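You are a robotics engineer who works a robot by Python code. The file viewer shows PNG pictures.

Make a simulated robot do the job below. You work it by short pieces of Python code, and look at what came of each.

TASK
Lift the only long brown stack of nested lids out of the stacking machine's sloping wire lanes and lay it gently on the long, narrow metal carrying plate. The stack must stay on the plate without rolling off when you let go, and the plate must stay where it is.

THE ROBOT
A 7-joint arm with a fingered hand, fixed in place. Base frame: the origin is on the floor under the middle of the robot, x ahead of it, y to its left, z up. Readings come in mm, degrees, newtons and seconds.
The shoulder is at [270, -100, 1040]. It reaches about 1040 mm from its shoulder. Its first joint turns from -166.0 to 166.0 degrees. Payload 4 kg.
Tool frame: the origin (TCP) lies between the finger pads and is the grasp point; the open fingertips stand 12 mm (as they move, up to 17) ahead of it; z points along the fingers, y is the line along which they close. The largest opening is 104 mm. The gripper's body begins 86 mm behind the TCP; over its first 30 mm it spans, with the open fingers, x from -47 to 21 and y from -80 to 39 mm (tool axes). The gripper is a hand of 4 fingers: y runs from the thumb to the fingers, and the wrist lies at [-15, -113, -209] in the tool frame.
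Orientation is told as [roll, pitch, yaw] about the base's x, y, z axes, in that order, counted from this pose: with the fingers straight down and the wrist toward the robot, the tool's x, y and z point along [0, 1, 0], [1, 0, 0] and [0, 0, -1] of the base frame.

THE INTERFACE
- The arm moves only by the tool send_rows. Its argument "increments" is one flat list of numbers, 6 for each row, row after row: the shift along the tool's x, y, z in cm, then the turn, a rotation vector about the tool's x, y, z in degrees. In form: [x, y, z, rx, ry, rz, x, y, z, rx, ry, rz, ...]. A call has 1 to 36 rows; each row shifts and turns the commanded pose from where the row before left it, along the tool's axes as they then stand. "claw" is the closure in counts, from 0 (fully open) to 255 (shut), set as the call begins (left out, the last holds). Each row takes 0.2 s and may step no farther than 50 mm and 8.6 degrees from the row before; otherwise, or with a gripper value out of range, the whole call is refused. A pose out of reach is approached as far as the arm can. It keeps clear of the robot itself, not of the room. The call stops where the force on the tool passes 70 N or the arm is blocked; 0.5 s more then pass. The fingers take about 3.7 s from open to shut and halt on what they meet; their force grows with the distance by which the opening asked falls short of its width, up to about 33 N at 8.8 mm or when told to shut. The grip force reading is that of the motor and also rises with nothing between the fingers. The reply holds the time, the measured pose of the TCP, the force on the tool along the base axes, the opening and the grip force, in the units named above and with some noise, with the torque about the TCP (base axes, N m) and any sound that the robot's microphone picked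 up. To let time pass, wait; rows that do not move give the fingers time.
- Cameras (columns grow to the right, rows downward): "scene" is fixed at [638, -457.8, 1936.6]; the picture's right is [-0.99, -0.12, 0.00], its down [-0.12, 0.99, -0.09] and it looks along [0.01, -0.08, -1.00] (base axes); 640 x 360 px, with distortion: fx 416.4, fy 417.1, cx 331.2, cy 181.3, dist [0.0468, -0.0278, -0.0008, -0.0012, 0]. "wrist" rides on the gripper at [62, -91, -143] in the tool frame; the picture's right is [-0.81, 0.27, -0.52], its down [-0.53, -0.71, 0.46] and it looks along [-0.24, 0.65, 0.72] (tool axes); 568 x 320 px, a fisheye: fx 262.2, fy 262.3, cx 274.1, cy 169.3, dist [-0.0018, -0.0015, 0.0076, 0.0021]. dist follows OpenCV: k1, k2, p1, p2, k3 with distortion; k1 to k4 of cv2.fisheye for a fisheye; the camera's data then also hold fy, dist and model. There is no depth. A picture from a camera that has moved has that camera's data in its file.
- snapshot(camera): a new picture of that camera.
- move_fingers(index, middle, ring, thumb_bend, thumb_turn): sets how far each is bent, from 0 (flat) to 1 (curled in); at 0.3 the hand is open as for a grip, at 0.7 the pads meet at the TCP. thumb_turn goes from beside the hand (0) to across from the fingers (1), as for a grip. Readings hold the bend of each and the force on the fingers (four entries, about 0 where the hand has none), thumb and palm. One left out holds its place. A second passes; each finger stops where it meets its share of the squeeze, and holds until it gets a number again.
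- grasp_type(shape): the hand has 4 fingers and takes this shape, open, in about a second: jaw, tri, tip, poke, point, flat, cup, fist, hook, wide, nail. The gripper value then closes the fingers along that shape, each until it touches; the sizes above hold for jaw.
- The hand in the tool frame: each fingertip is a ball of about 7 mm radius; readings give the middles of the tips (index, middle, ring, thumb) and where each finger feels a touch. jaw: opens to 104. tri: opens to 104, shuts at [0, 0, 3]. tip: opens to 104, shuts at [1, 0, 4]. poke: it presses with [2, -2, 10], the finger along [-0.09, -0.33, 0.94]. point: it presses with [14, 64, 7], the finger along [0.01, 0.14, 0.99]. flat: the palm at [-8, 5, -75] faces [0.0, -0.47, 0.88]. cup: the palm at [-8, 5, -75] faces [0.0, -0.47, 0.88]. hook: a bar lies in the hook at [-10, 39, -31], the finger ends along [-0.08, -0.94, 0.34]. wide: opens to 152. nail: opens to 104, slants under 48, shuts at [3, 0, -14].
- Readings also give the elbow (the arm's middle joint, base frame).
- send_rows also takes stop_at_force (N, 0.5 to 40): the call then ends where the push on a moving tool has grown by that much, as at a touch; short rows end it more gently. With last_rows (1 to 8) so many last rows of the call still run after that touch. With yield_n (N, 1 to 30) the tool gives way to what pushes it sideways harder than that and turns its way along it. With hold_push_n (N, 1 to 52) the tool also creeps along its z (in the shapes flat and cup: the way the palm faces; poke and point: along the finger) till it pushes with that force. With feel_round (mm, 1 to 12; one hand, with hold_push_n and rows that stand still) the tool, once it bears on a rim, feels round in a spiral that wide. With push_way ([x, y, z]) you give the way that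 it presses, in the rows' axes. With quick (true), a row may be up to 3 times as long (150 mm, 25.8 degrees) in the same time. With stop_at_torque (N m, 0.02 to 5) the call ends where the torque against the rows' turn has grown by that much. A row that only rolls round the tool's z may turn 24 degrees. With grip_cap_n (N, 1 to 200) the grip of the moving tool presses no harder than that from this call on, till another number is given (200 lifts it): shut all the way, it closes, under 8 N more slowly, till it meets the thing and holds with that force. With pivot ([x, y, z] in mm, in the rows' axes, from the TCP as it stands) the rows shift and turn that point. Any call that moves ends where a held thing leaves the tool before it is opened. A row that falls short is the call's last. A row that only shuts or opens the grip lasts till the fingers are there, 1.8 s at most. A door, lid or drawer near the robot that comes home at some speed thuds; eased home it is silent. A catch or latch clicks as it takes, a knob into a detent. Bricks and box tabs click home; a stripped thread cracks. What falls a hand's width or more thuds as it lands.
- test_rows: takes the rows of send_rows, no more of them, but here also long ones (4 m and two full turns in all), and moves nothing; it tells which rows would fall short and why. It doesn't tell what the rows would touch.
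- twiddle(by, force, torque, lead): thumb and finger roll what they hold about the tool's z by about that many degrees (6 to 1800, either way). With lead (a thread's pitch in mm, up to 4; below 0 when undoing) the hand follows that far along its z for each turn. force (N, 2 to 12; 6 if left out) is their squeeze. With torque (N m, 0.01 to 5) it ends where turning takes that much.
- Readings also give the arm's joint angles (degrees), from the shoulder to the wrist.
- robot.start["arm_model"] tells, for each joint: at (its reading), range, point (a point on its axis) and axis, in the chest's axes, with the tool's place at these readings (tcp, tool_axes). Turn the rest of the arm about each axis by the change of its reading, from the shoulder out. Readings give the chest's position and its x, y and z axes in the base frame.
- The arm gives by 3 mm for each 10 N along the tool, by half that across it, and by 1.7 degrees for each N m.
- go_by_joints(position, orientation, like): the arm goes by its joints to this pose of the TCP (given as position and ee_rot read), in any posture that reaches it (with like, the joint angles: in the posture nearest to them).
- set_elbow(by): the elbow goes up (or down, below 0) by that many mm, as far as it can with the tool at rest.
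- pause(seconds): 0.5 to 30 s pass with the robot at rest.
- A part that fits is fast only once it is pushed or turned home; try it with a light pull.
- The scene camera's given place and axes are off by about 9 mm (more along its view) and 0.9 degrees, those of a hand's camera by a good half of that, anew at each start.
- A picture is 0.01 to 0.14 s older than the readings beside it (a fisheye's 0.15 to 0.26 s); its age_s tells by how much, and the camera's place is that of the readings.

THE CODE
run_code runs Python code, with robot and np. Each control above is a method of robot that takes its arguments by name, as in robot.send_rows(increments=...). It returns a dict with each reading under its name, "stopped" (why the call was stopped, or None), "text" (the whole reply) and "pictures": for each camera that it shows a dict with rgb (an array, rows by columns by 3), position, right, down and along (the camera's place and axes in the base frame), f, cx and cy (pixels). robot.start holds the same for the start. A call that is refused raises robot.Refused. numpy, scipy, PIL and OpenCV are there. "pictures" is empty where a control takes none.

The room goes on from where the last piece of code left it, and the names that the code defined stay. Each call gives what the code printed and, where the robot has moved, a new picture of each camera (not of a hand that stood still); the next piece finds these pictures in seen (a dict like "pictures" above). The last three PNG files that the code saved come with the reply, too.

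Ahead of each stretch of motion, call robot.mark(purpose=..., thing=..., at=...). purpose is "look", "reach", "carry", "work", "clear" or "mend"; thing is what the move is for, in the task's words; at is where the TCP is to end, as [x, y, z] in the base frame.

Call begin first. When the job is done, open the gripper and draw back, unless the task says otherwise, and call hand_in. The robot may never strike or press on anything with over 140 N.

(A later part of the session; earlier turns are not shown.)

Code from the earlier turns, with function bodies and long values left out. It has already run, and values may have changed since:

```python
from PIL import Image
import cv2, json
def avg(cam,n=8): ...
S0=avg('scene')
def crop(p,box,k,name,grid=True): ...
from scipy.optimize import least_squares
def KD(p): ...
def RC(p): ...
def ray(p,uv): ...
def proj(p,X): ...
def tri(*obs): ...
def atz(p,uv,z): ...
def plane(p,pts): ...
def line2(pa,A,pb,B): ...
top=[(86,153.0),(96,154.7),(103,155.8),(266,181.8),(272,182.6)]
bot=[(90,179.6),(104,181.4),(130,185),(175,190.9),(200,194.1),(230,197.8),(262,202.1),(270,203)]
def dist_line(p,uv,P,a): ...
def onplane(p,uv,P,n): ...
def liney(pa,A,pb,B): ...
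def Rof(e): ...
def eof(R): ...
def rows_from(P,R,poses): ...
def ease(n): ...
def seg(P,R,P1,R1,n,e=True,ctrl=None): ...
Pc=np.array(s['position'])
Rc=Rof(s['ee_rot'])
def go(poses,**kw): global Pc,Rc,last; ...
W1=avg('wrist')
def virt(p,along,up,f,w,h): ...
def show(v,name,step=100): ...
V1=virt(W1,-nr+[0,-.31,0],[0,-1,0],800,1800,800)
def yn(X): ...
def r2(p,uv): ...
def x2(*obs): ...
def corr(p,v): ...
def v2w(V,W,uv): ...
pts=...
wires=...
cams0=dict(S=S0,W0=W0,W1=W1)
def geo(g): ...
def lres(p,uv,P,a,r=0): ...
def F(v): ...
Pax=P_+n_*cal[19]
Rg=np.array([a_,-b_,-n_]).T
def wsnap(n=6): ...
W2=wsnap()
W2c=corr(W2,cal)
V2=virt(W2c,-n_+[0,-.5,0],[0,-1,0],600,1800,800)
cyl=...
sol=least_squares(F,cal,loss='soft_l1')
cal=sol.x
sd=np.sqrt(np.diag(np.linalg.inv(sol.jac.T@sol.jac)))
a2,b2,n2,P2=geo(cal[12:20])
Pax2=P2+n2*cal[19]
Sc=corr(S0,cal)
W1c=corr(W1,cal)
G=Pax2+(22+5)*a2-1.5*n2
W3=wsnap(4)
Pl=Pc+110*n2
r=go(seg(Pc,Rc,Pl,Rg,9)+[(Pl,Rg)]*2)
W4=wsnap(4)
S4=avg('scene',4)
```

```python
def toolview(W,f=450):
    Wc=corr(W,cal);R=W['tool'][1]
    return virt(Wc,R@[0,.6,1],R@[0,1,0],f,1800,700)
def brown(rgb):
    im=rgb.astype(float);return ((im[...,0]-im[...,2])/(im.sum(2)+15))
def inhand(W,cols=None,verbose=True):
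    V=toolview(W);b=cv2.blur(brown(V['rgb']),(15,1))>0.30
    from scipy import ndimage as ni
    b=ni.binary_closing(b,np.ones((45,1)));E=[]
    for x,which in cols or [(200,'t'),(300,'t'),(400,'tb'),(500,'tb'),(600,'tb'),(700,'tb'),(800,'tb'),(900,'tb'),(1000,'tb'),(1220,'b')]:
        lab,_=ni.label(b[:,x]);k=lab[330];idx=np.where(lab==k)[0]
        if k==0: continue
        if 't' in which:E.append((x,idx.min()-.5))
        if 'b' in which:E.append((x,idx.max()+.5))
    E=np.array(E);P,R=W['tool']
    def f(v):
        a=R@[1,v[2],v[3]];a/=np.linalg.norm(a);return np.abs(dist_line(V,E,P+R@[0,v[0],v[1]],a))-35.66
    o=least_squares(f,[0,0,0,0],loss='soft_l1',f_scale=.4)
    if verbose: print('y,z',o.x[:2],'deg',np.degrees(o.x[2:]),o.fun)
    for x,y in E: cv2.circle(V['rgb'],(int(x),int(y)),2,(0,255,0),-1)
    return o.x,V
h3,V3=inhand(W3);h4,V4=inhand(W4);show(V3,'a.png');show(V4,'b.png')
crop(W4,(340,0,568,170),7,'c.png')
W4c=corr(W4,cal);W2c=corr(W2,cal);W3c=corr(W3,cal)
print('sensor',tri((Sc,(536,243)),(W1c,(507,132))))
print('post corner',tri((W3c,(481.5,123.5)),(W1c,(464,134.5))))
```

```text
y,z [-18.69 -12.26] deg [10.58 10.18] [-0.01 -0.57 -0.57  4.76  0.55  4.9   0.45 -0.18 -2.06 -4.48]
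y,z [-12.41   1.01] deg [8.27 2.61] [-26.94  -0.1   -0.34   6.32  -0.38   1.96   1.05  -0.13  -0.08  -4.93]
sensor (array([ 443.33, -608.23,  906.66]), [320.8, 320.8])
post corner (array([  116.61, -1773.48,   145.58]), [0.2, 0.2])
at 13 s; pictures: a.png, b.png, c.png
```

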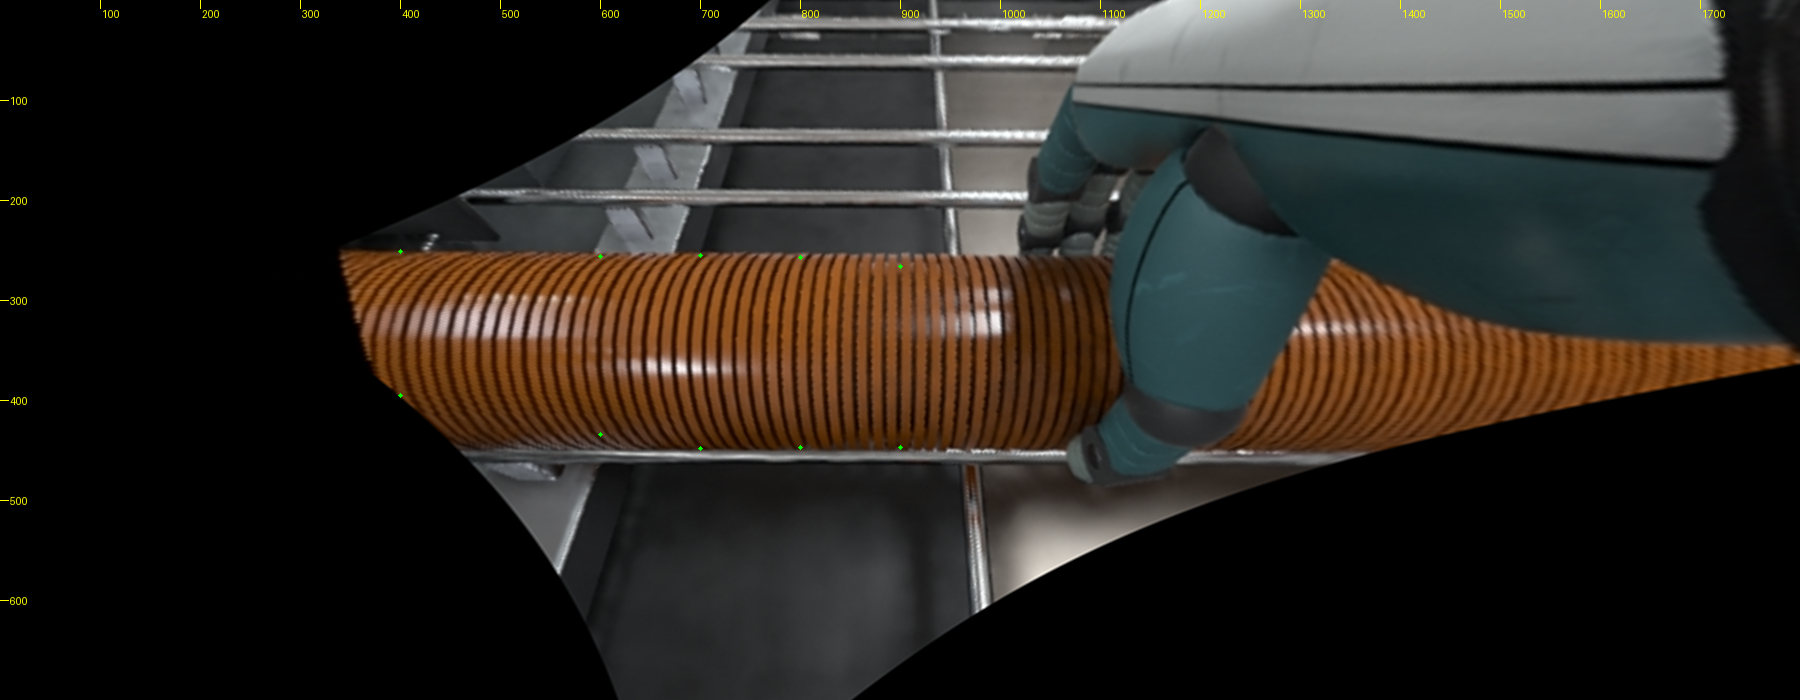

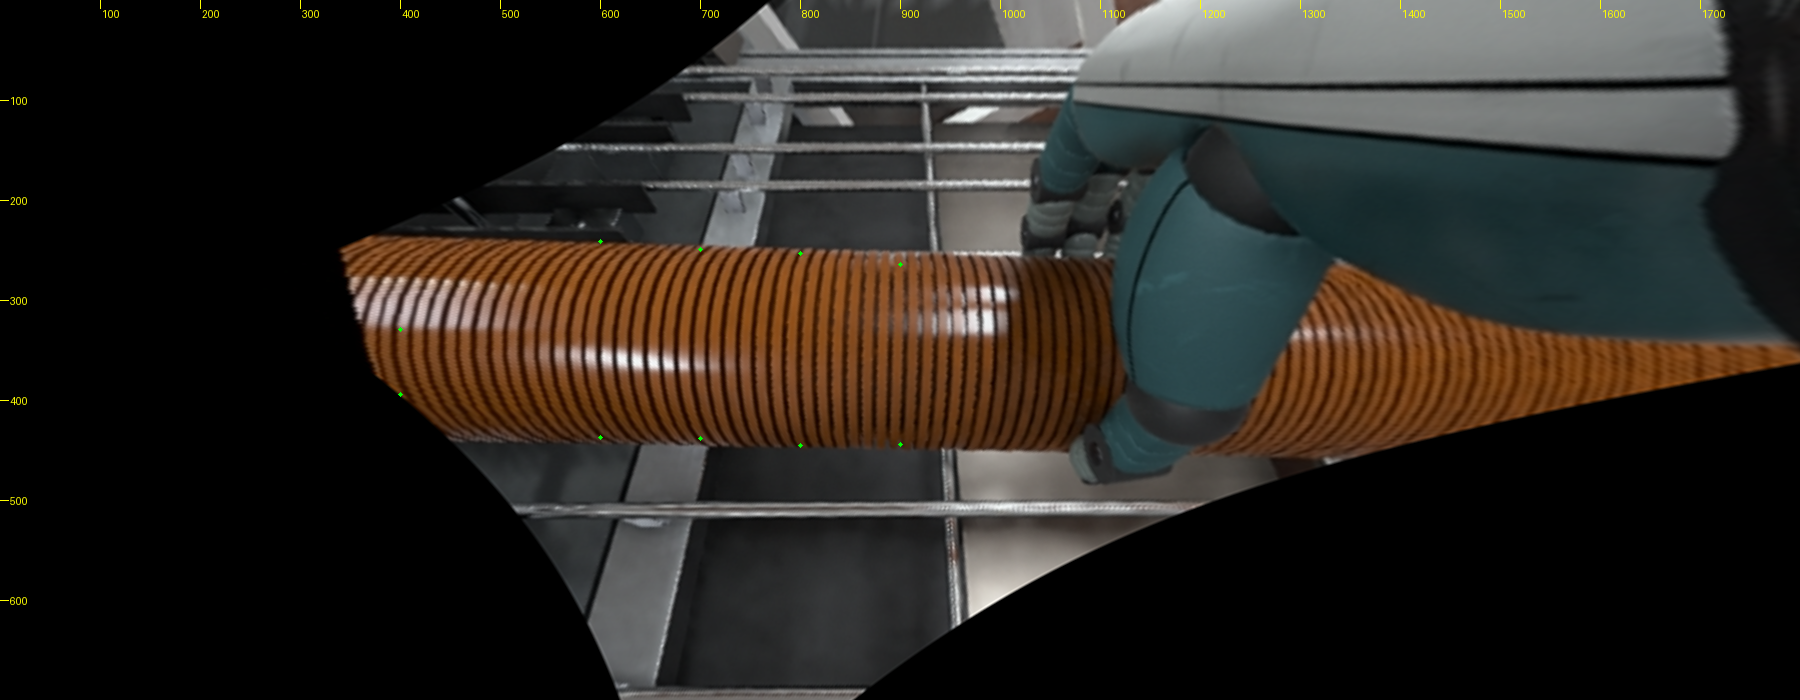

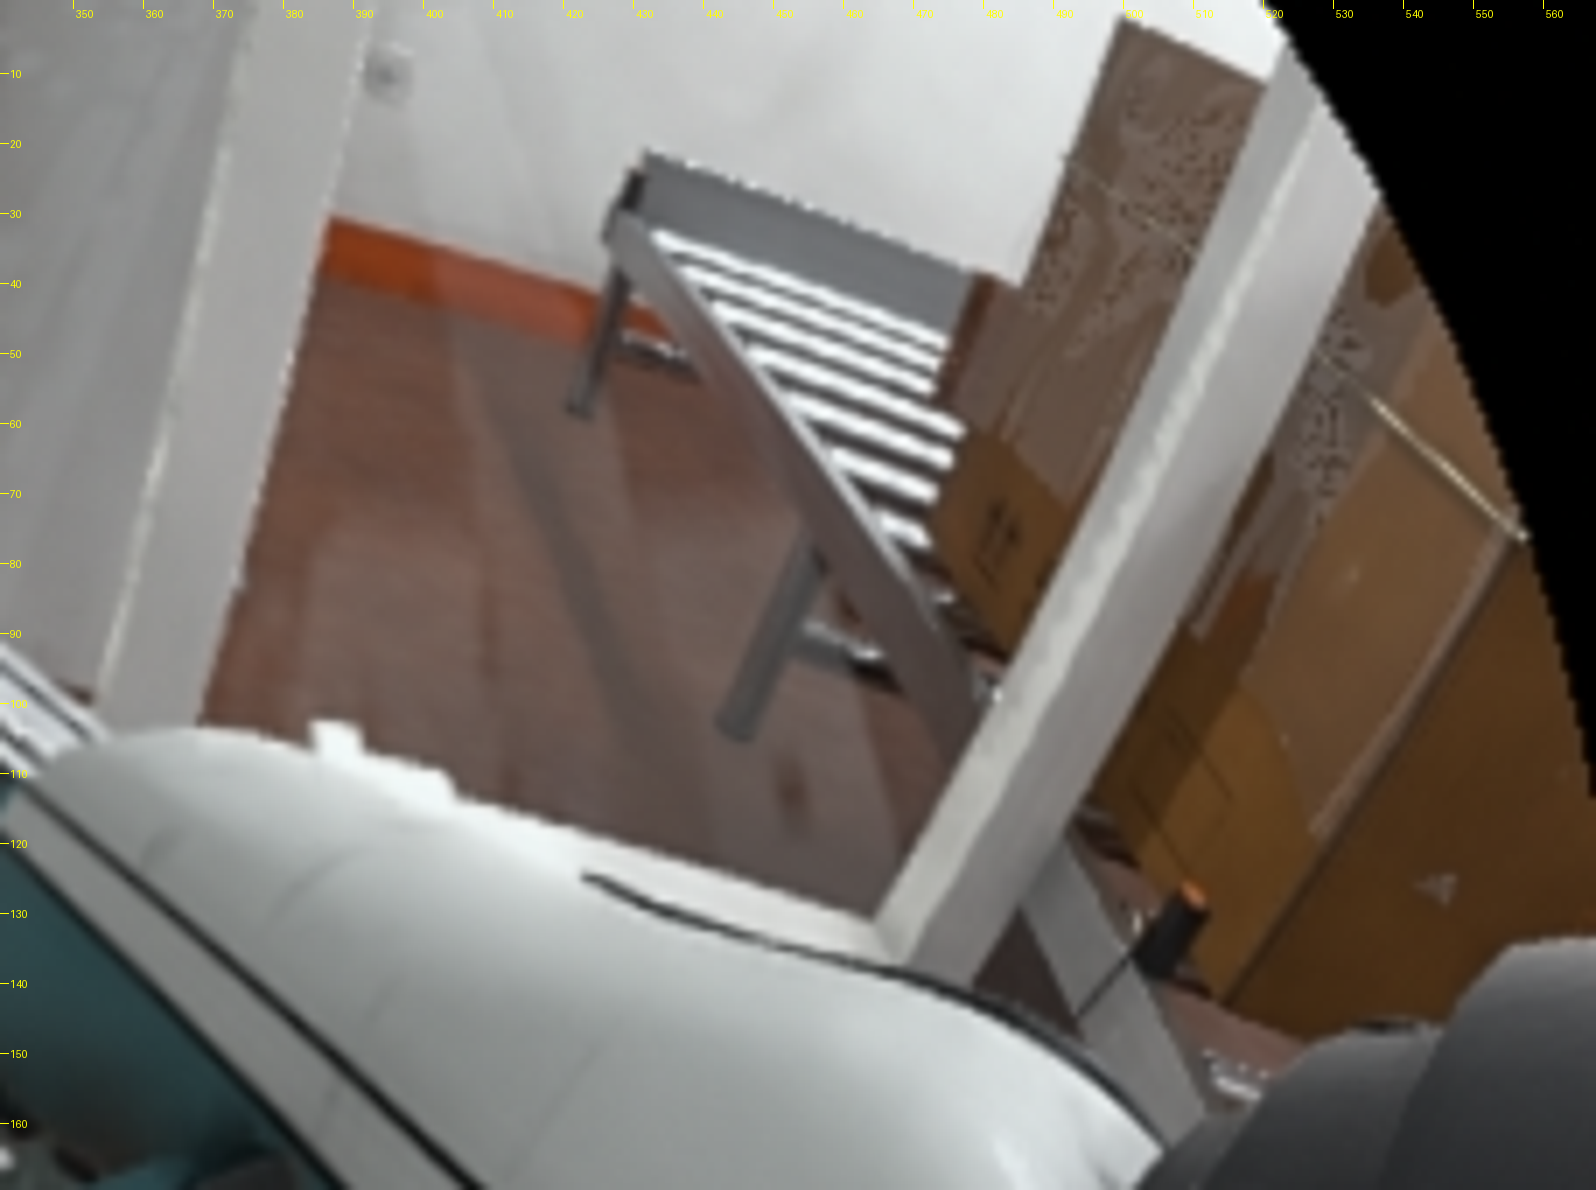

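```python
def fit_hand(W,V,E,S=None,ES=None):
    P,R=W['tool'];E=np.array(E,float)
    def f(v):
        a=R@[1,v[2],v[3]];a/=np.linalg.norm(a);Q=P+R@[0,v[0],v[1]]
        r=(np.abs(dist_line(V,E,Q,a))-35.66)/.4
        if S is not None:r=np.r_[r,(np.abs(dist_line(S,np.array(ES,float),Q,a))-34.5)/1.5]
        return r
    o=least_squares(f,[0,0,0,0],loss='soft_l1');print('y,z',o.x[:2],'deg',np.degrees(o.x[2:]),o.fun);return o.x
h3=fit_hand(W3,V3,[(400,251),(640,252.5),(1000,255.5),(700,450),(1000,451),(1250,451)],Sc,top+bot)
E4=[(400,235),(730,246.5),(900,251),(1000,254),(470,440),(670,444),(1000,451),(1230,456)]
fit_hand(W4,V4,E4)
h4=fit_hand(W4,V4,E4,Sc,[(90,148.5),(100,150.3),(270,182),(284,184),(92,178.6),(106,180.7),(180,191),(240,199.3),(275,204.6)])
pc=[(433.3,107.5),(469.5,120),(388.5,325),(352,309)]
for z in (450,600,750):
    Q=np.array([atz(Sc,uv,z) for uv in pc]);d=(Q[3]+Q[2]-Q[0]-Q[1])/2
    print(z,Q.mean(0),np.linalg.norm(d),np.degrees(np.arctan2(d[1],d[0])),np.linalg.norm(Q[0]-Q[1]),np.linalg.norm(Q[2]-Q[3]))
Pab=np.array([405,-495,890.]);Rab=Rof([0,0,-14])
path=seg(Pc,Rc,Pab,Rab,26,ctrl=[800,-505,900])
print(robot.test_rows(increments=rows_from(Pc,Rc,path+[(np.array([380,-495,480.]),Rab)]))['text'])
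for p,r in path[::3]: print(p,p+270*r[:,0],p-280*r[:,0])
```

```text
y,z [-2.66  1.41] deg [ 0.15 -0.46] [ 0.04  0.31  0.05  1.15  0.68 -0.44  0.5   0.29  0.3  -0.23  0.09 -0.45 -0.47 -0.04  0.13  0.07 -0.32 -0.02 -0.33]
y,z [-2.4   0.76] deg [ 0.59 -1.95] [ 0.24 -0.66  0.09  0.23  0.09 -0.1  -0.06  0.07]
y,z [-1.96  1.47] deg [ 0.55 -2.06] [ 0.25 -0.46  0.39  0.6   0.5   0.34  0.41  0.57  2.2   2.17 -0.69  0.28 -0.24 -0.09 -0.69 -1.4  -0.97]
450 [ 353.89 -501.41  450.  ] 780.3099110722102 74.33728023386485 137.92614241451705 137.76012062878735
600 [ 382.21 -496.76  600.  ] 701.9482217072845 74.33728023386485 124.07507455823722 123.92572531173388
750 [ 410.54 -492.12  750.  ] 623.5865323423589 74.33728023386485 110.22400670195728 110.09132999468049
every row is in reach
fingertips at the last pose, as now bent (base frame): [[421.0, -500.0, 478.0], [417.0, -515.0, 478.0], [412.0, -532.0, 482.0], [339.0, -484.0, 479.0]]
[1024.65 -509.07  778.35] [1257.26 -508.09  915.42] [ 783.42 -510.09  636.2 ]
[ 997.05 -508.56  792.39] [1232.39 -486.76  922.92] [ 752.98 -531.17  657.03]
[ 940.38 -507.45  816.86] [1175.94 -445.58  933.41] [ 696.1  -571.62  695.99]
[ 858.71 -505.75  843.83] [1084.37 -392.73  939.76] [ 624.7  -622.97  744.34]
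[ 757.9  -503.53  866.82] [ 959.24 -338.23  937.81] [ 549.11 -674.95  793.21]
[ 647.36 -500.96  882.15] [ 811.78 -291.69  927.66] [ 476.85 -717.98  834.95]
[ 540.6  -498.38  889.34] [ 663.19 -258.97  912.88] [ 413.46 -746.65  864.93]
[ 454.66 -496.25  890.74] [ 541.23 -240.63  898.77] [ 364.88 -761.34  882.41]
[ 408.41 -495.09  890.08] [ 475.2  -233.48  890.61] [ 339.16 -766.39  889.53]
at 13 s; pictures: scene, wrist
```

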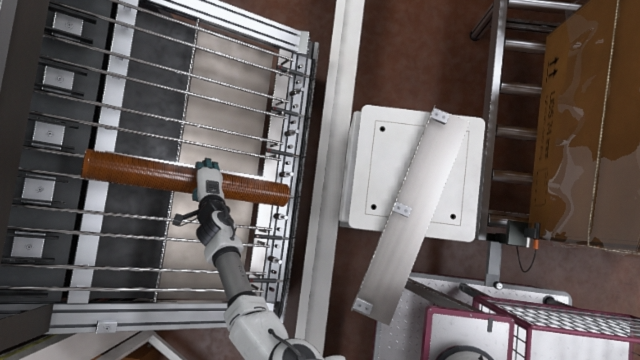

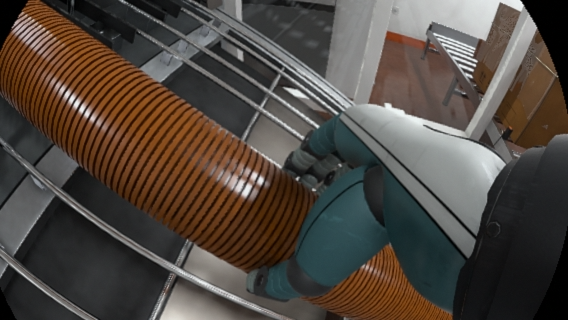

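```python
def Rfor(h,ang):
    a=np.array([1,h[2],h[3]]);a/=np.linalg.norm(a);y=np.array([0,1,0.])-a[1]*a;y/=np.linalg.norm(y)
    return Rof([0,0,ang-90])@np.array([a,y,np.cross(a,y)])
Rab=Rfor(h4,74.3);Pab=np.array([390,-510,880.]);print(eof(Rab),Rab@[1,h4[2],h4[3]])
robot.mark(purpose='carry',thing='long brown stack of nested lids',at=[float(v) for v in Pab])
go(seg(Pc,Rc,Pab,Rab,26,ctrl=[800,-505,900]))
W5=wsnap();S5=avg('scene',6);W5c=corr(W5,cal)
crop(W5,(0,0,568,320),3,'a.png',False);V5=toolview(W5);show(V5,'b.png');crop(S5,(310,60,520,350),5,'c.png')
```

```text
[ -2.06   0.   -15.15] [0.27 0.96 0.  ]
time_s: 18.2
position: [388.2, -507.6, 881.9]
ee_rot: [-1.7, -0.1, -15.2]
ft_force: [1.0, -0.6, -4.6]
moment: [0.01, -0.02, 0.01]
finger_gap: 67.1
finger_force: 18.4
shape: jaw
bend: [0.43, 0.43, 0.44, 0.47, 0.99]
finger forces: [8.3, 5.1, 2.8, 0.0, 16.4, 0.1]
fingertips: [[5.6, 42.2, 4.0], [-11.3, 41.9, 4.3], [-26.0, 42.0, -0.6], [-0.4, -39.9, 2.6]]
touch: [[5.8, 37.8, 5.5], [-11.4, 38.0, 4.8], [-27.4, 36.9, 1.1], [-0.1, -34.8, 3.4]]
joint angles: [76.9, 22.2, -14.2, 134.1, -101.8, -41.4, 36.1]
elbow: [304.4, -292.4, 1418.1]
joints allow a turn about the tool's z of: [300.0, -280.0]
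chest position: [272.1, -1.7, 1038.4]
chest axes: [[1.0, 0.0, -0.0014], [0.0, 1.0, 0.002], [0.0014, -0.002, 1.0]]
cmd [ 390. -510.  880.] [ -2.06   0.   -15.15]
at 18 s; pictures: scene, wrist, a.png, b.png, c.png
```

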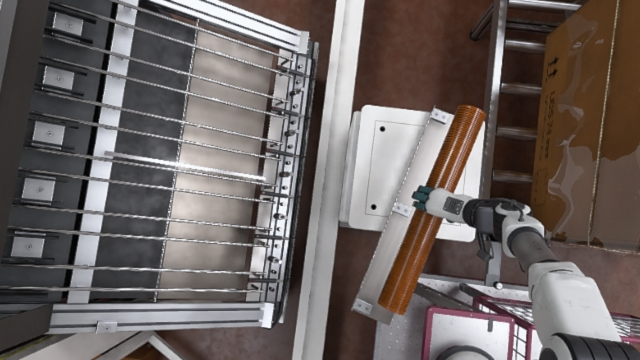

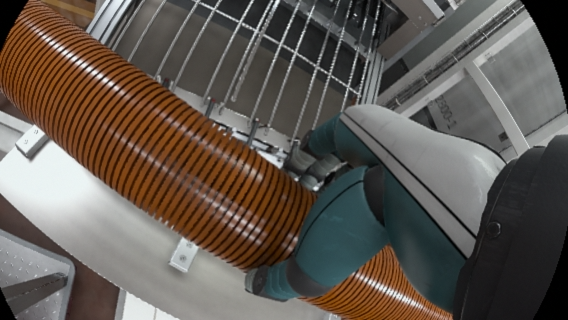

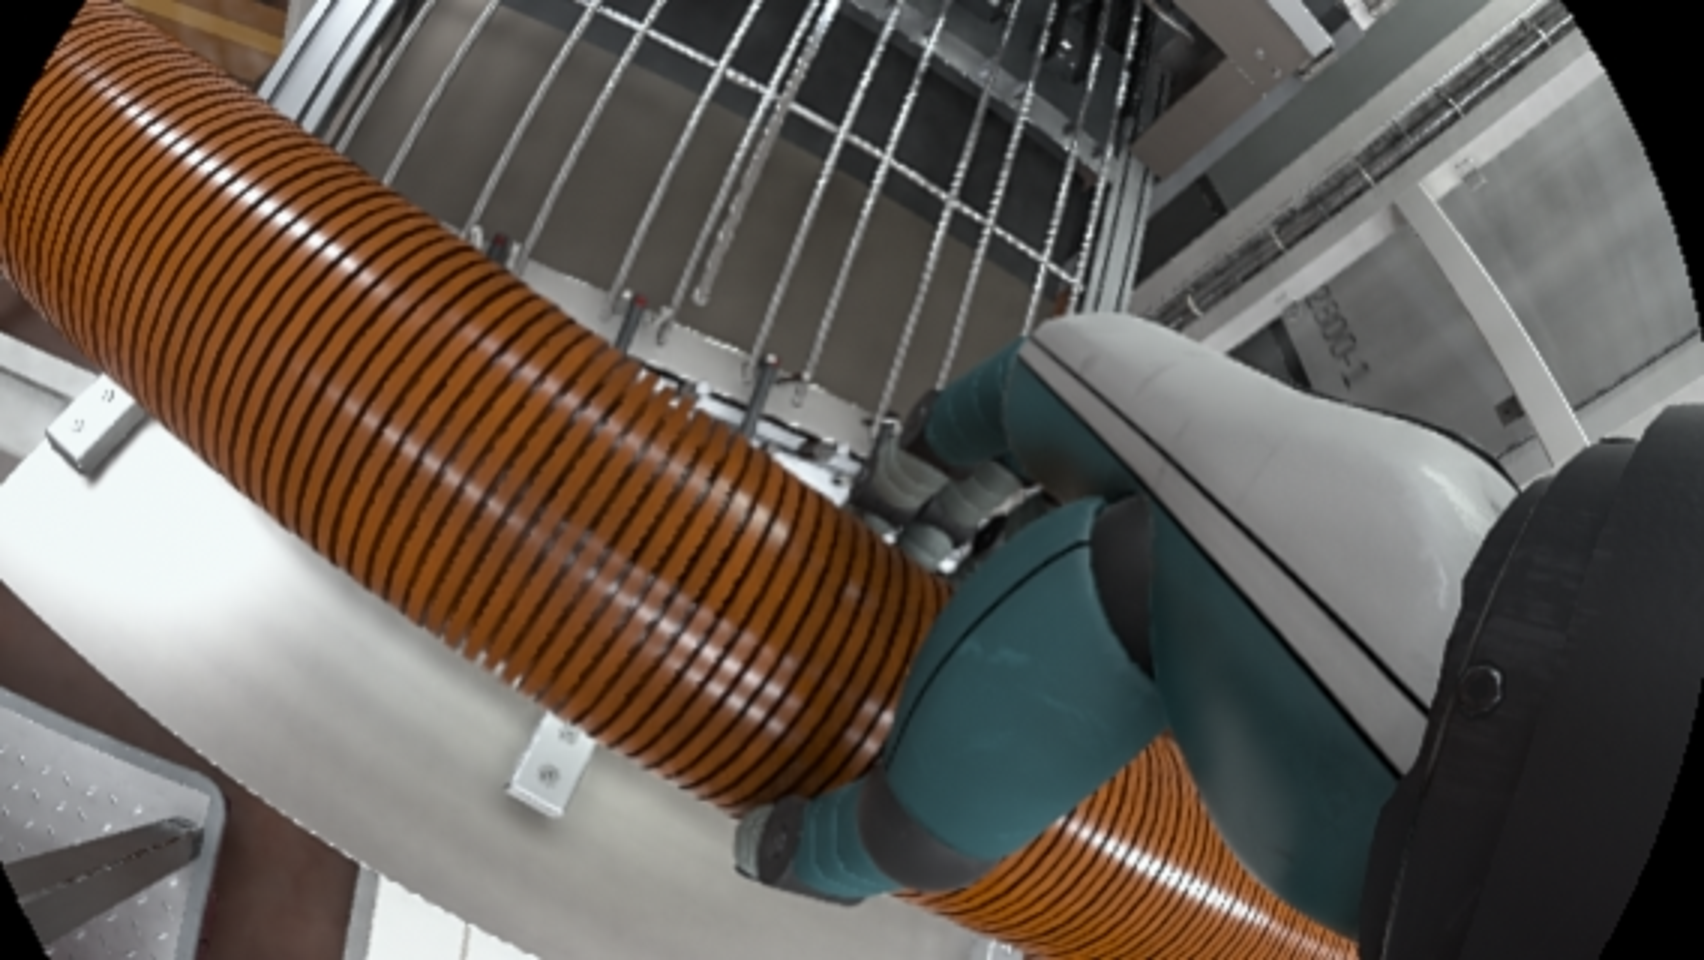

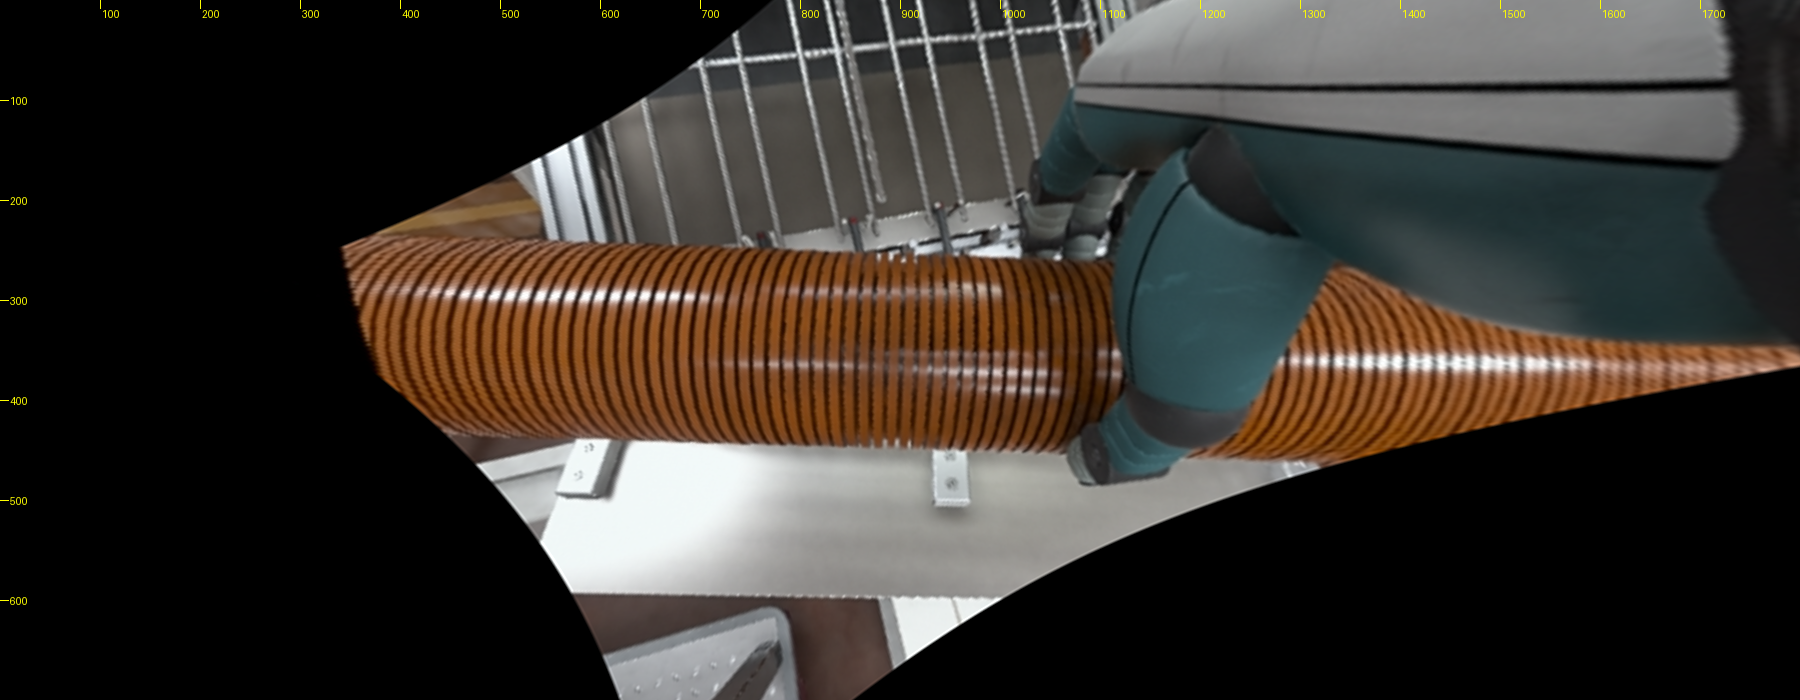

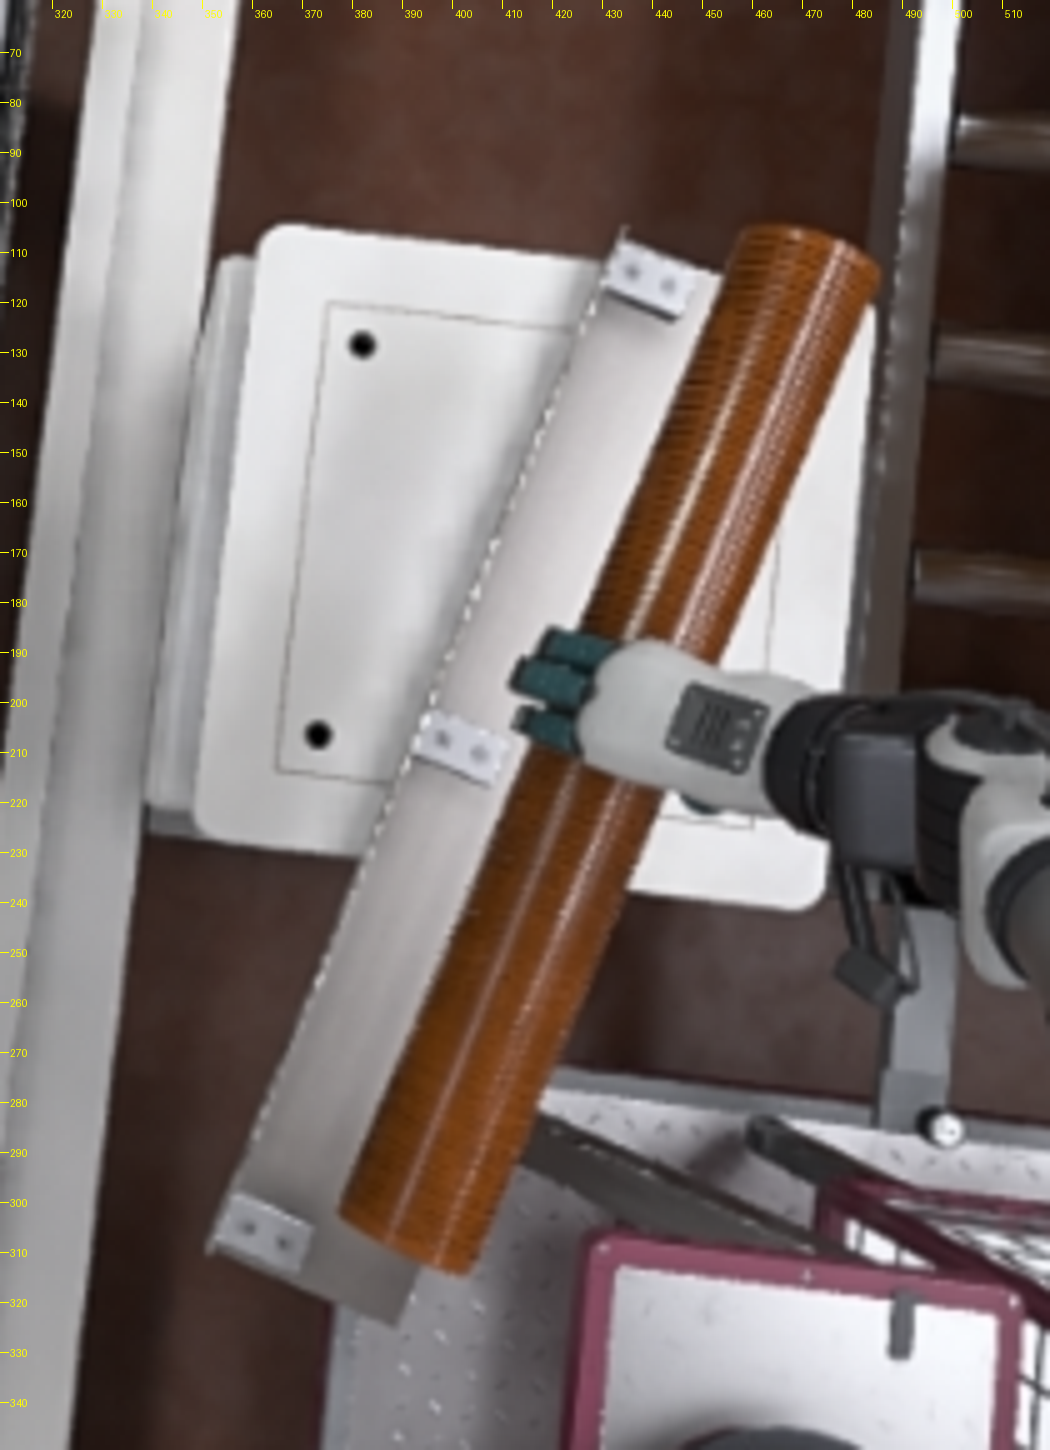

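```python
crop(W5,(0,110,80,200),12,'a.png');crop(W5,(100,225,220,320),12,'b.png');crop(W5,(140,60,310,160),10,'c.png')
for nm,a,b in [('end scr out',(366.2,307.8),(578,475)),('end scr in',(359.2,305),(589,447)),('mid out',(405.3,210.1),(951.5,483)),('mid in',(398,207.3),(950,455.5)),('edge/stand',(424.2,236.2),(891,598)),('edge/line',(430,221.5),(953,599))]:
    print(nm,tri((Sc,a),(V5,b)))
```

```text
end scr out (array([ 495.35, -190.17,  625.16]), [0.1, 0.1])
end scr in (array([ 518.37, -196.92,  626.17]), [1.1, 1.1])
mid out (array([ 406.87, -502.59,  621.48]), [1.1, 1.1])
mid in (array([ 430.71, -508.77,  622.33]), [0.8, 0.8])
edge/stand (array([ 335.49, -428.53,  605.57]), [0.7, 0.7])
edge/line (array([ 321.46, -477.2 ,  602.88]), [0.7, 0.7])
at 18 s; pictures: a.png, b.png, c.png
```

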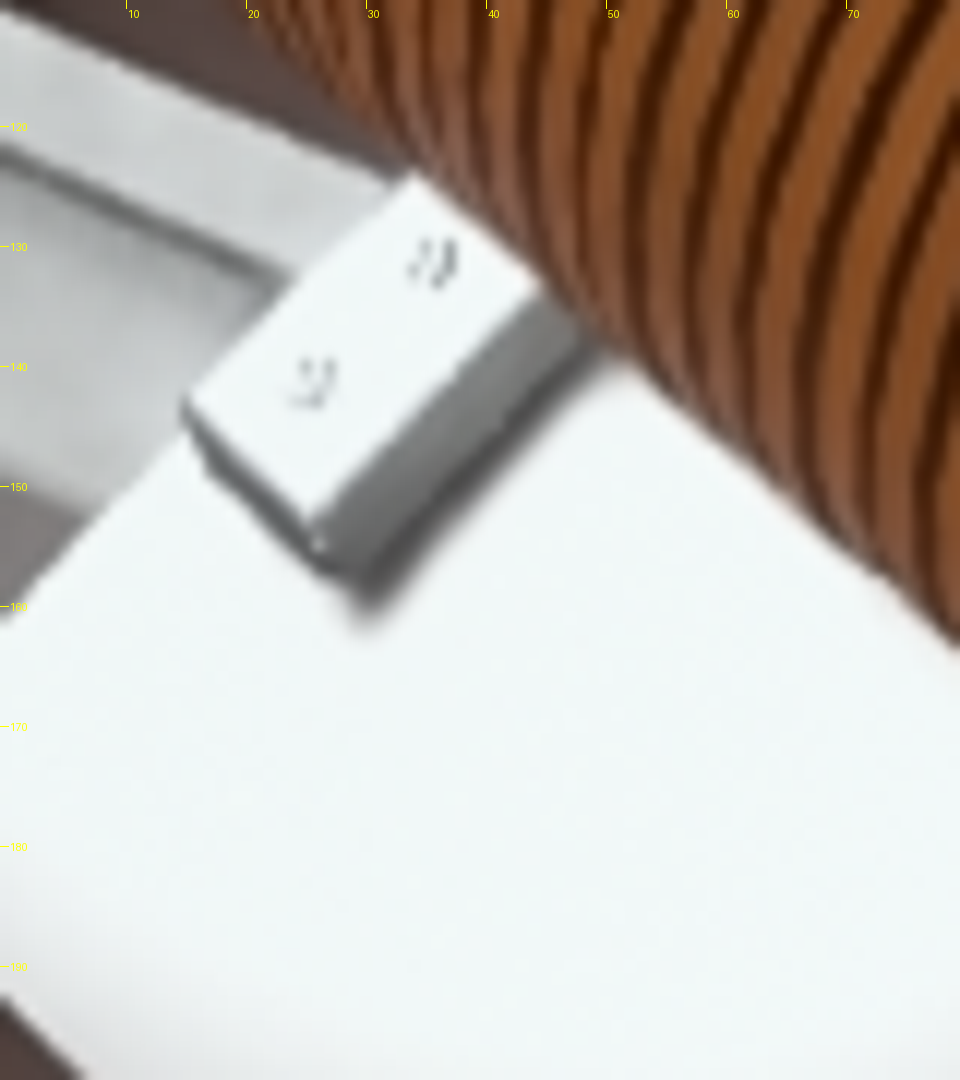

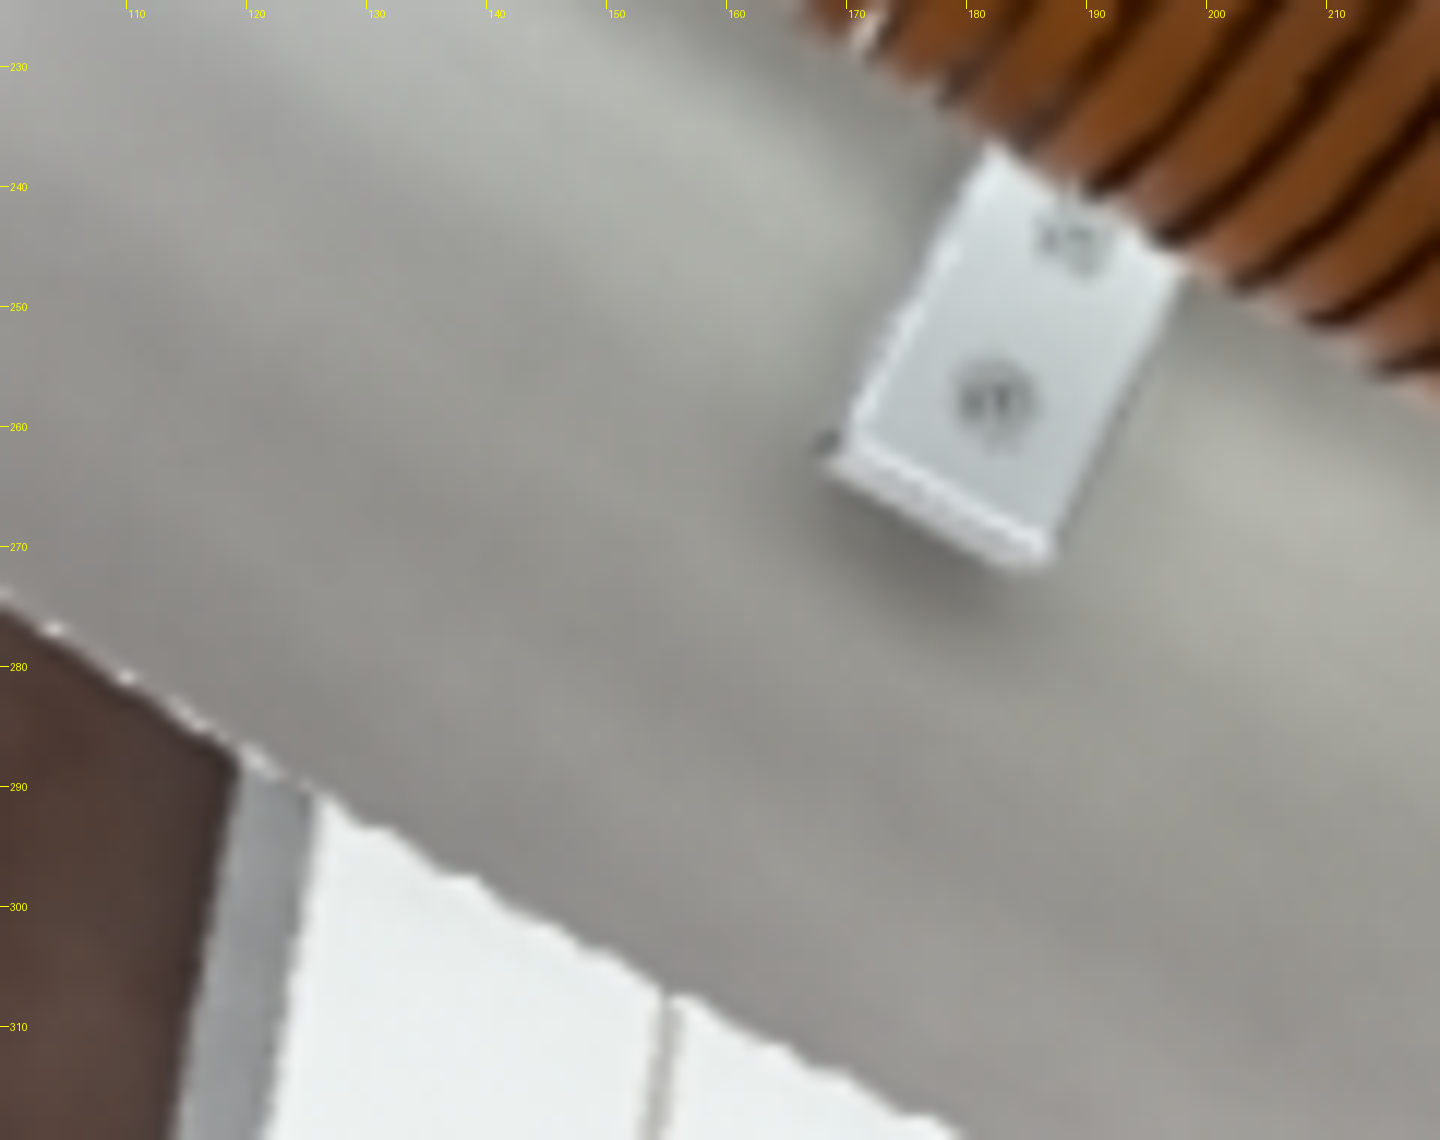

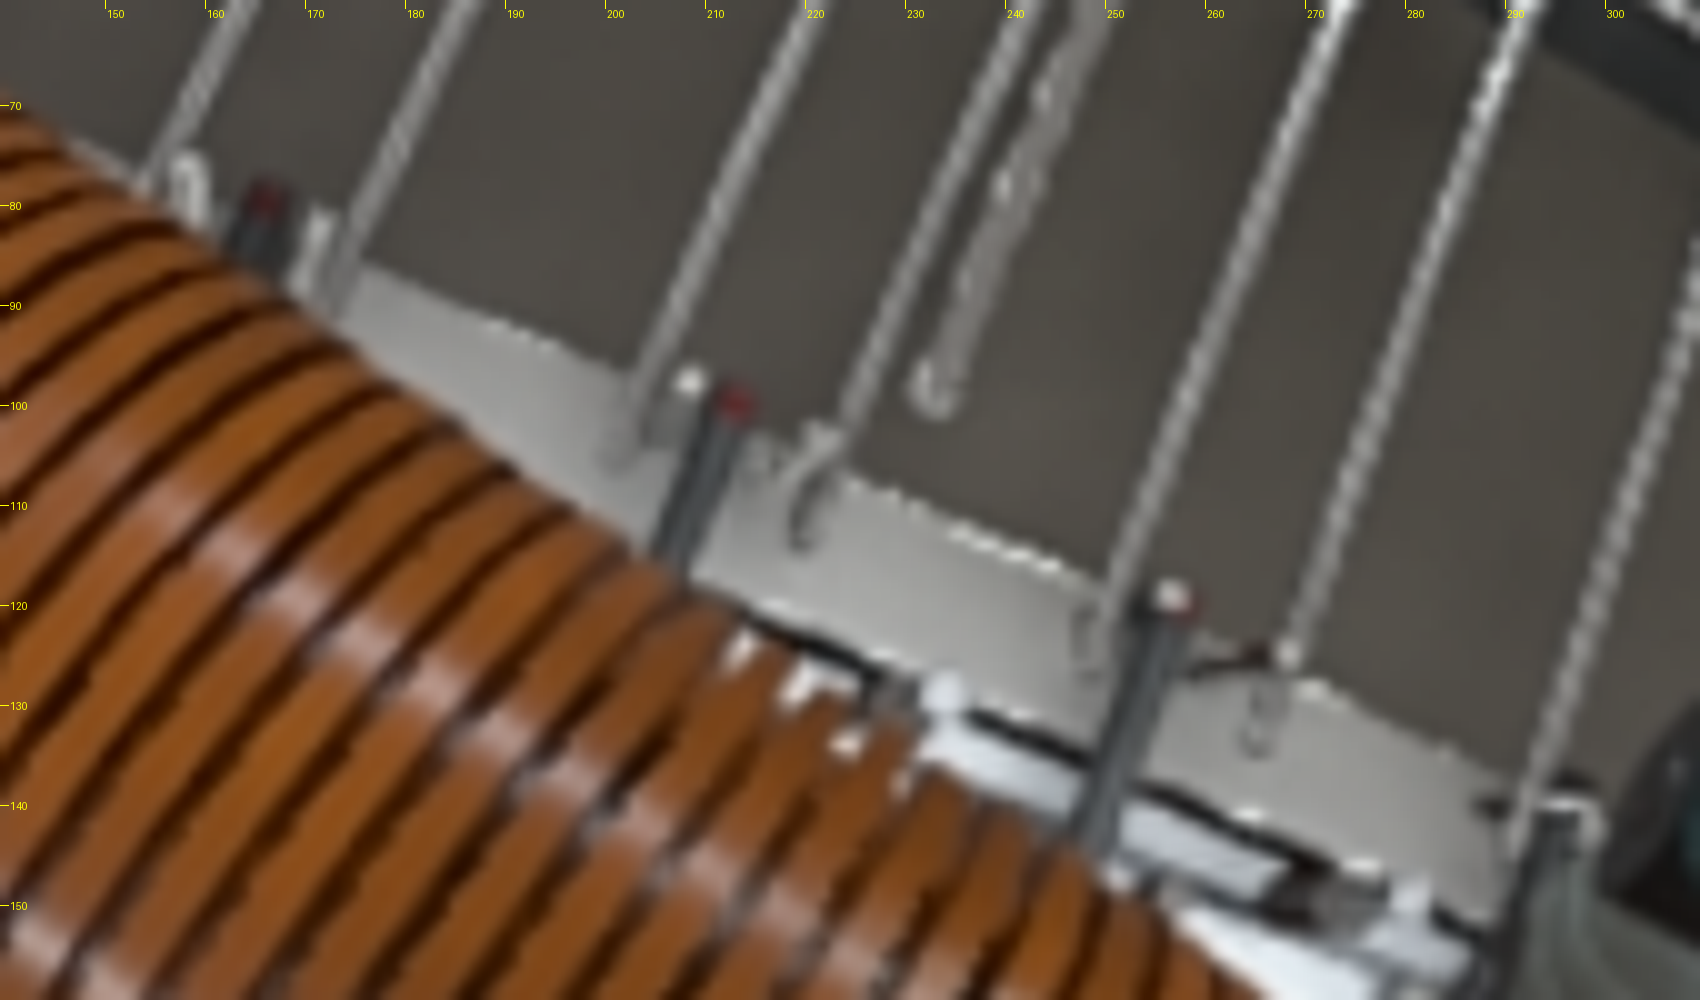

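```python
cams0['W5']=W5
pts[1].append(('W5',(166,79.8)));pts[16].append(('W5',(248,127)));pts[17].append(('W5',(234,128.7)))
new=[[('S',(268.8,150)),('W5',(257,119.8))],[('S',(282,142.8)),('W5',(265.2,134.3))],[('S',(296.5,131)),('W5',(280.5,149))],
[('S',(366.2,307.8)),('W5',(25.6,141.5))],[('S',(359.2,305)),('W5',(35.7,131.4))],[('S',(405.3,210.1)),('W5',(182.5,258))],[('S',(398,207.3)),('W5',(189,244.3))],[('S',(424.2,236.2)),('W5',(126,290.5))],[('S',(430,221.5)),('W5',(155.3,307))]]
pts+=new
v0=np.r_[cal,np.ravel([tri(*[(corr(cams0[c],cal),uv) for c,uv in o])[0] for o in new])]
def F2(v):
    X=v[20:].reshape(-1,3);z=X[-6:-2,2];return np.r_[F(v),(z-z.mean())/1.0,(X[-1,2]-X[-2,2])/1.0]
sol=least_squares(F2,v0,loss='soft_l1');cal=sol.x;print(cal[:20],np.sqrt(np.mean(sol.fun**2)));X=cal[20:].reshape(-1,3);print(X[-6:])
Sc=corr(S0,cal);W5c=corr(W5,cal);V5old=V5
zt=X[-6:-2,2].mean();O=X[-4].copy()
d=atz(Sc,(366.2,307.8),zt)-atz(Sc,(443,116.5),zt);ang=np.degrees(np.arctan2(d[1],d[0]));u=d/np.linalg.norm(d);w=np.array([u[1],-u[0],0]);print('ang',ang,zt)
def uw(X): return np.array([(X-O)@u,(X-O)@w,X[2]])
for nm,uv in dict(e1=(15,142.8),e2=(25.5,153),m1=(170,260.8),m2=(187,269.6)).items(): print(nm,uw(atz(W5c,uv,zt-1)))
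for zp in (zt-12,zt-15,zt-18):
    print(zp,'tab foot',uw(atz(W5c,(29,158.3),zp)),uw(atz(W5c,(17,149),zp)),'edge',uw(atz(W5c,(3,195.5),zp)),uw(atz(W5c,(155.3,307),zp)),[uw(atz(Sc,q,zp)) for q in [(388.5,325),(424.2,236.2),(469.5,120)]])
print('lip',[uw(atz(Sc,q,zt+12)) for q in [(434.3,105),(408,168.5),(373,255.5),(351,310)]])
print('tabs',[uw(atz(Sc,q,zt)) for q in [(448.5,113),(445,122),(411.3,208),(407.7,216.5),(372.3,305),(368.7,314)]])
print('stand edge',[uw(atz(Sc,q,zt-18)) for q in [(381,231),(424.2,236.2)]])
E5=v2w(V5,dict(W5,**{k:corr(W5,v0)[k] for k in('position','right','down','along')}),[(400,231),(580,240),(800,250),(1000,259),(580,439),(700,442.5),(1000,451.5),(1270,460.5)])
fit_hand(W5,W5c,E5)
h5=fit_hand(W5,W5c,E5,Sc,[(453.7,115),(440,150),(427.5,180.5),(410,222.5),(395,259),(379,297.5),(483.8,120),(469,156),(455,188.5),(436,234.5),(421,271),(406,308)])
P5,R5=W5['tool'];print('tcp',uw(P5));print('ends',[uw(atz(Sc,q,882)) for q in [(457.5,106),(485.5,115),(377,303),(403.5,314.5)]])
```

```text
[  -2.41    3.49    3.88    0.09   -0.09   -0.31    1.98    5.38    1.55   -0.14    0.5    -0.   -509.91  642.01  150.08   57.56   30.8    -0.28
   35.68   31.7 ] 0.49834300559818945
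[[ 497.8  -189.6   623.28]
 [ 521.38 -196.18  623.34]
 [ 407.64 -501.25  623.23]
 [ 431.76 -507.55  623.27]
 [ 338.13 -427.34  608.53]
 [ 324.48 -474.81  608.52]]
ang 74.09727658245015 623.27949873232
e1 [338.81 -12.31 622.28]
e2 [308.95 -12.73 622.28]
m1 [ 15.09 -13.93 622.28]
m2 [-14.13 -12.81 622.28]
611.27949873232 tab foot [303.5  -12.84 611.28] [334.41 -15.2  611.28] edge [295.39 -86.82 611.28] [  3.18 -87.34 611.28] [array([347.94, -84.24, 611.28]), array([ 51.98, -86.64, 611.28]), array([-349.79,  -83.83,  611.28])]
608.27949873232 tab foot [305.32 -12.17 608.28] [336.44 -14.54 608.28] edge [297.14 -86.69 608.28] [  2.79 -87.22 608.28] [array([348.48, -84.89, 608.28]), array([ 51.86, -87.3 , 608.28]), array([-350.82,  -84.48,  608.28])]
605.27949873232 tab foot [307.13 -11.5  605.28] [338.48 -13.89 605.28] edge [298.9  -86.56 605.28] [  2.41 -87.09 605.28] [array([349.02, -85.55, 605.28]), array([ 51.73, -87.96, 605.28]), array([-351.85,  -85.14,  605.28])]
lip [array([-344.05,   41.78,  635.28]), array([-123.75,   43.19,  635.28]), array([169.13,  42.75, 635.28]), array([346.86,  43.04, 635.28])]
tabs [array([-341.31,  -11.21,  623.28]), array([-309.91,  -11.62,  623.28]), array([-13.72, -14.32, 623.28]), array([ 15.41, -13.76, 623.28]), array([309.8 , -13.36, 623.28]), array([339.02, -13.28, 623.28])]
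stand edge [array([ 89.54,  44.48, 605.28]), array([ 51.73, -87.96, 605.28])]
y,z [-1.   7.6] deg [ 1.05 -3.  ] [ 0.24 -0.3  -0.11  0.15  0.16 -0.04 -0.33  0.2 ]
y,z [-1.73  6.15] deg [ 1.45 -2.29] [ 1.05  0.01 -0.42 -0.74  0.81  0.32 -0.72 -0.88  1.7   0.33  0.08  0.29  0.26  0.59  1.93  1.91  0.85  0.42  0.05 -0.12]
tcp [-11.43 -16.96 881.9 ]
ends [array([-278.93,   16.93,  882.  ]), array([-284.29,  -57.69,  882.  ]), array([261.1 ,  20.86, 882.  ]), array([261.31, -49.84, 882.  ])]
at 18 s; pictures: none, as the robot has not moved
```

```python
from scipy.signal import find_peaks
from scipy import ndimage as ni
def unwrap(W,h,ss,ph):
    P,R=W['tool'];Wc=corr(W,cal);a=np.array([1,h[2],h[3]]);a/=np.linalg.norm(a);y=np.array([0,1,0.])-a[1]*a;y/=np.linalg.norm(y);z=np.cross(a,y)
    Sg,Ph=np.meshgrid(ss,np.radians(ph));T=np.array([0,h[0],h[1]])+Sg[...,None]*a-35.66*(np.cos(Ph)[...,None]*z+np.sin(Ph)[...,None]*y)
    uv=proj(Wc,P+T.reshape(-1,3)@R.T).reshape(*Sg.shape,2).astype(np.float32);return cv2.remap(W['rgb'],uv[...,0],uv[...,1],cv2.INTER_CUBIC)
ss=np.arange(-120,230,.2);ims=[]
for W,h in((W3,h3),(W4,h4),(W5,h5)):
    U=unwrap(W,h,ss,np.arange(-50,110,.6));ims.append(U)
    g=unwrap(W,h,ss,np.arange(20,42,1.))[...,0].astype(float).mean(0);g=ni.gaussian_filter1d(g,3)/ni.gaussian_filter1d(g,30)
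    k,_=find_peaks(-g,distance=14,prominence=.02);p=ss[k];q=p[(p>15)&(p<190)];i=np.arange(len(q));c=np.polyfit(i,q,2)
    q2=p[(p>-100)&(p<-45)]
    print(len(q),'pitch',round(c[1],4),round(c[1]+2*c[0]*len(q),4),'neg side',round(np.polyfit(np.arange(len(q2)),q2,1)[0],4),np.std(np.polyval(c,i)-q).round(2))
Image.fromarray(np.vstack(ims)).save('a.png')
def topview(S,z,k=2):
    Ug,Wg=np.meshgrid(np.arange(-400,400,1/k),np.arange(100,-150,-1/k));Q=O+Ug[...,None]*u+Wg[...,None]*w;Q[...,2]=z
    uv=proj(corr(S,cal),Q.reshape(-1,3)).reshape(*Ug.shape,2).astype(np.float32);return cv2.remap(S['rgb'],uv[...,0],uv[...,1],cv2.INTER_CUBIC)
def stack_top(S,z):
    T=topview(S,z);B=T[...,2].astype(float);out=[]
    for uu in (-250,-200,-150,-100,40,100,150,200,240):
        j=(uu+400)*2;g=B[:,j-20:j+20].mean(1);m=brown(T[:,j-20:j+20].mean(1,keepdims=True))[:,0]>.33;idx=np.where(m)[0];e=[]
        for i0,sg in((idx.min(),-1),(idx.max(),1)):
            t=np.arange(-8,15);pr=g[i0+sg*t];mid=(pr[:5].mean()+pr[-3:].mean())/2;n=np.argmax(pr>mid);f=t[n-1]+(mid-pr[n-1])/(pr[n]-pr[n-1]);e.append(100-(i0+sg*f)/2)
        out.append((uu,e[0],e[1],(e[0]+e[1])/2,e[0]-e[1]))
    out=np.array(out);c=np.polyfit(out[:,0],out[:,3],1);print(out,'\nw0',c[1],'deg',np.degrees(c[0]));return T,c
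T5,c5=stack_top(S5,879);Image.fromarray(np.vstack([T5,topview(S0,612)])).save('b.png')
```

```text
40 pitch 4.4089 4.3536 neg side 4.4427 0.07
40 pitch 4.3776 4.3481 neg side 4.4203 0.08
40 pitch 4.4627 4.3098 neg side 4.5685 0.09
[[-250.     15.14  -57.55  -21.2    72.69]
 [-200.     15.22  -56.79  -20.79   72.02]
 [-150.     16.08  -56.24  -20.08   72.32]
 [-100.     17.09  -55.52  -19.21   72.6 ]
 [  40.     18.55  -52.94  -17.2    71.49]
 [ 100.     18.49  -45.98  -13.75   64.47]
 [ 150.     19.6   -49.81  -15.11   69.41]
 [ 200.     21.23  -49.48  -14.13   70.71]
 [ 240.     21.39  -50.42  -14.52   71.81]] 
w0 -17.384115437791113 deg 0.9185078976633237
at 18 s; pictures: a.png, b.png
```

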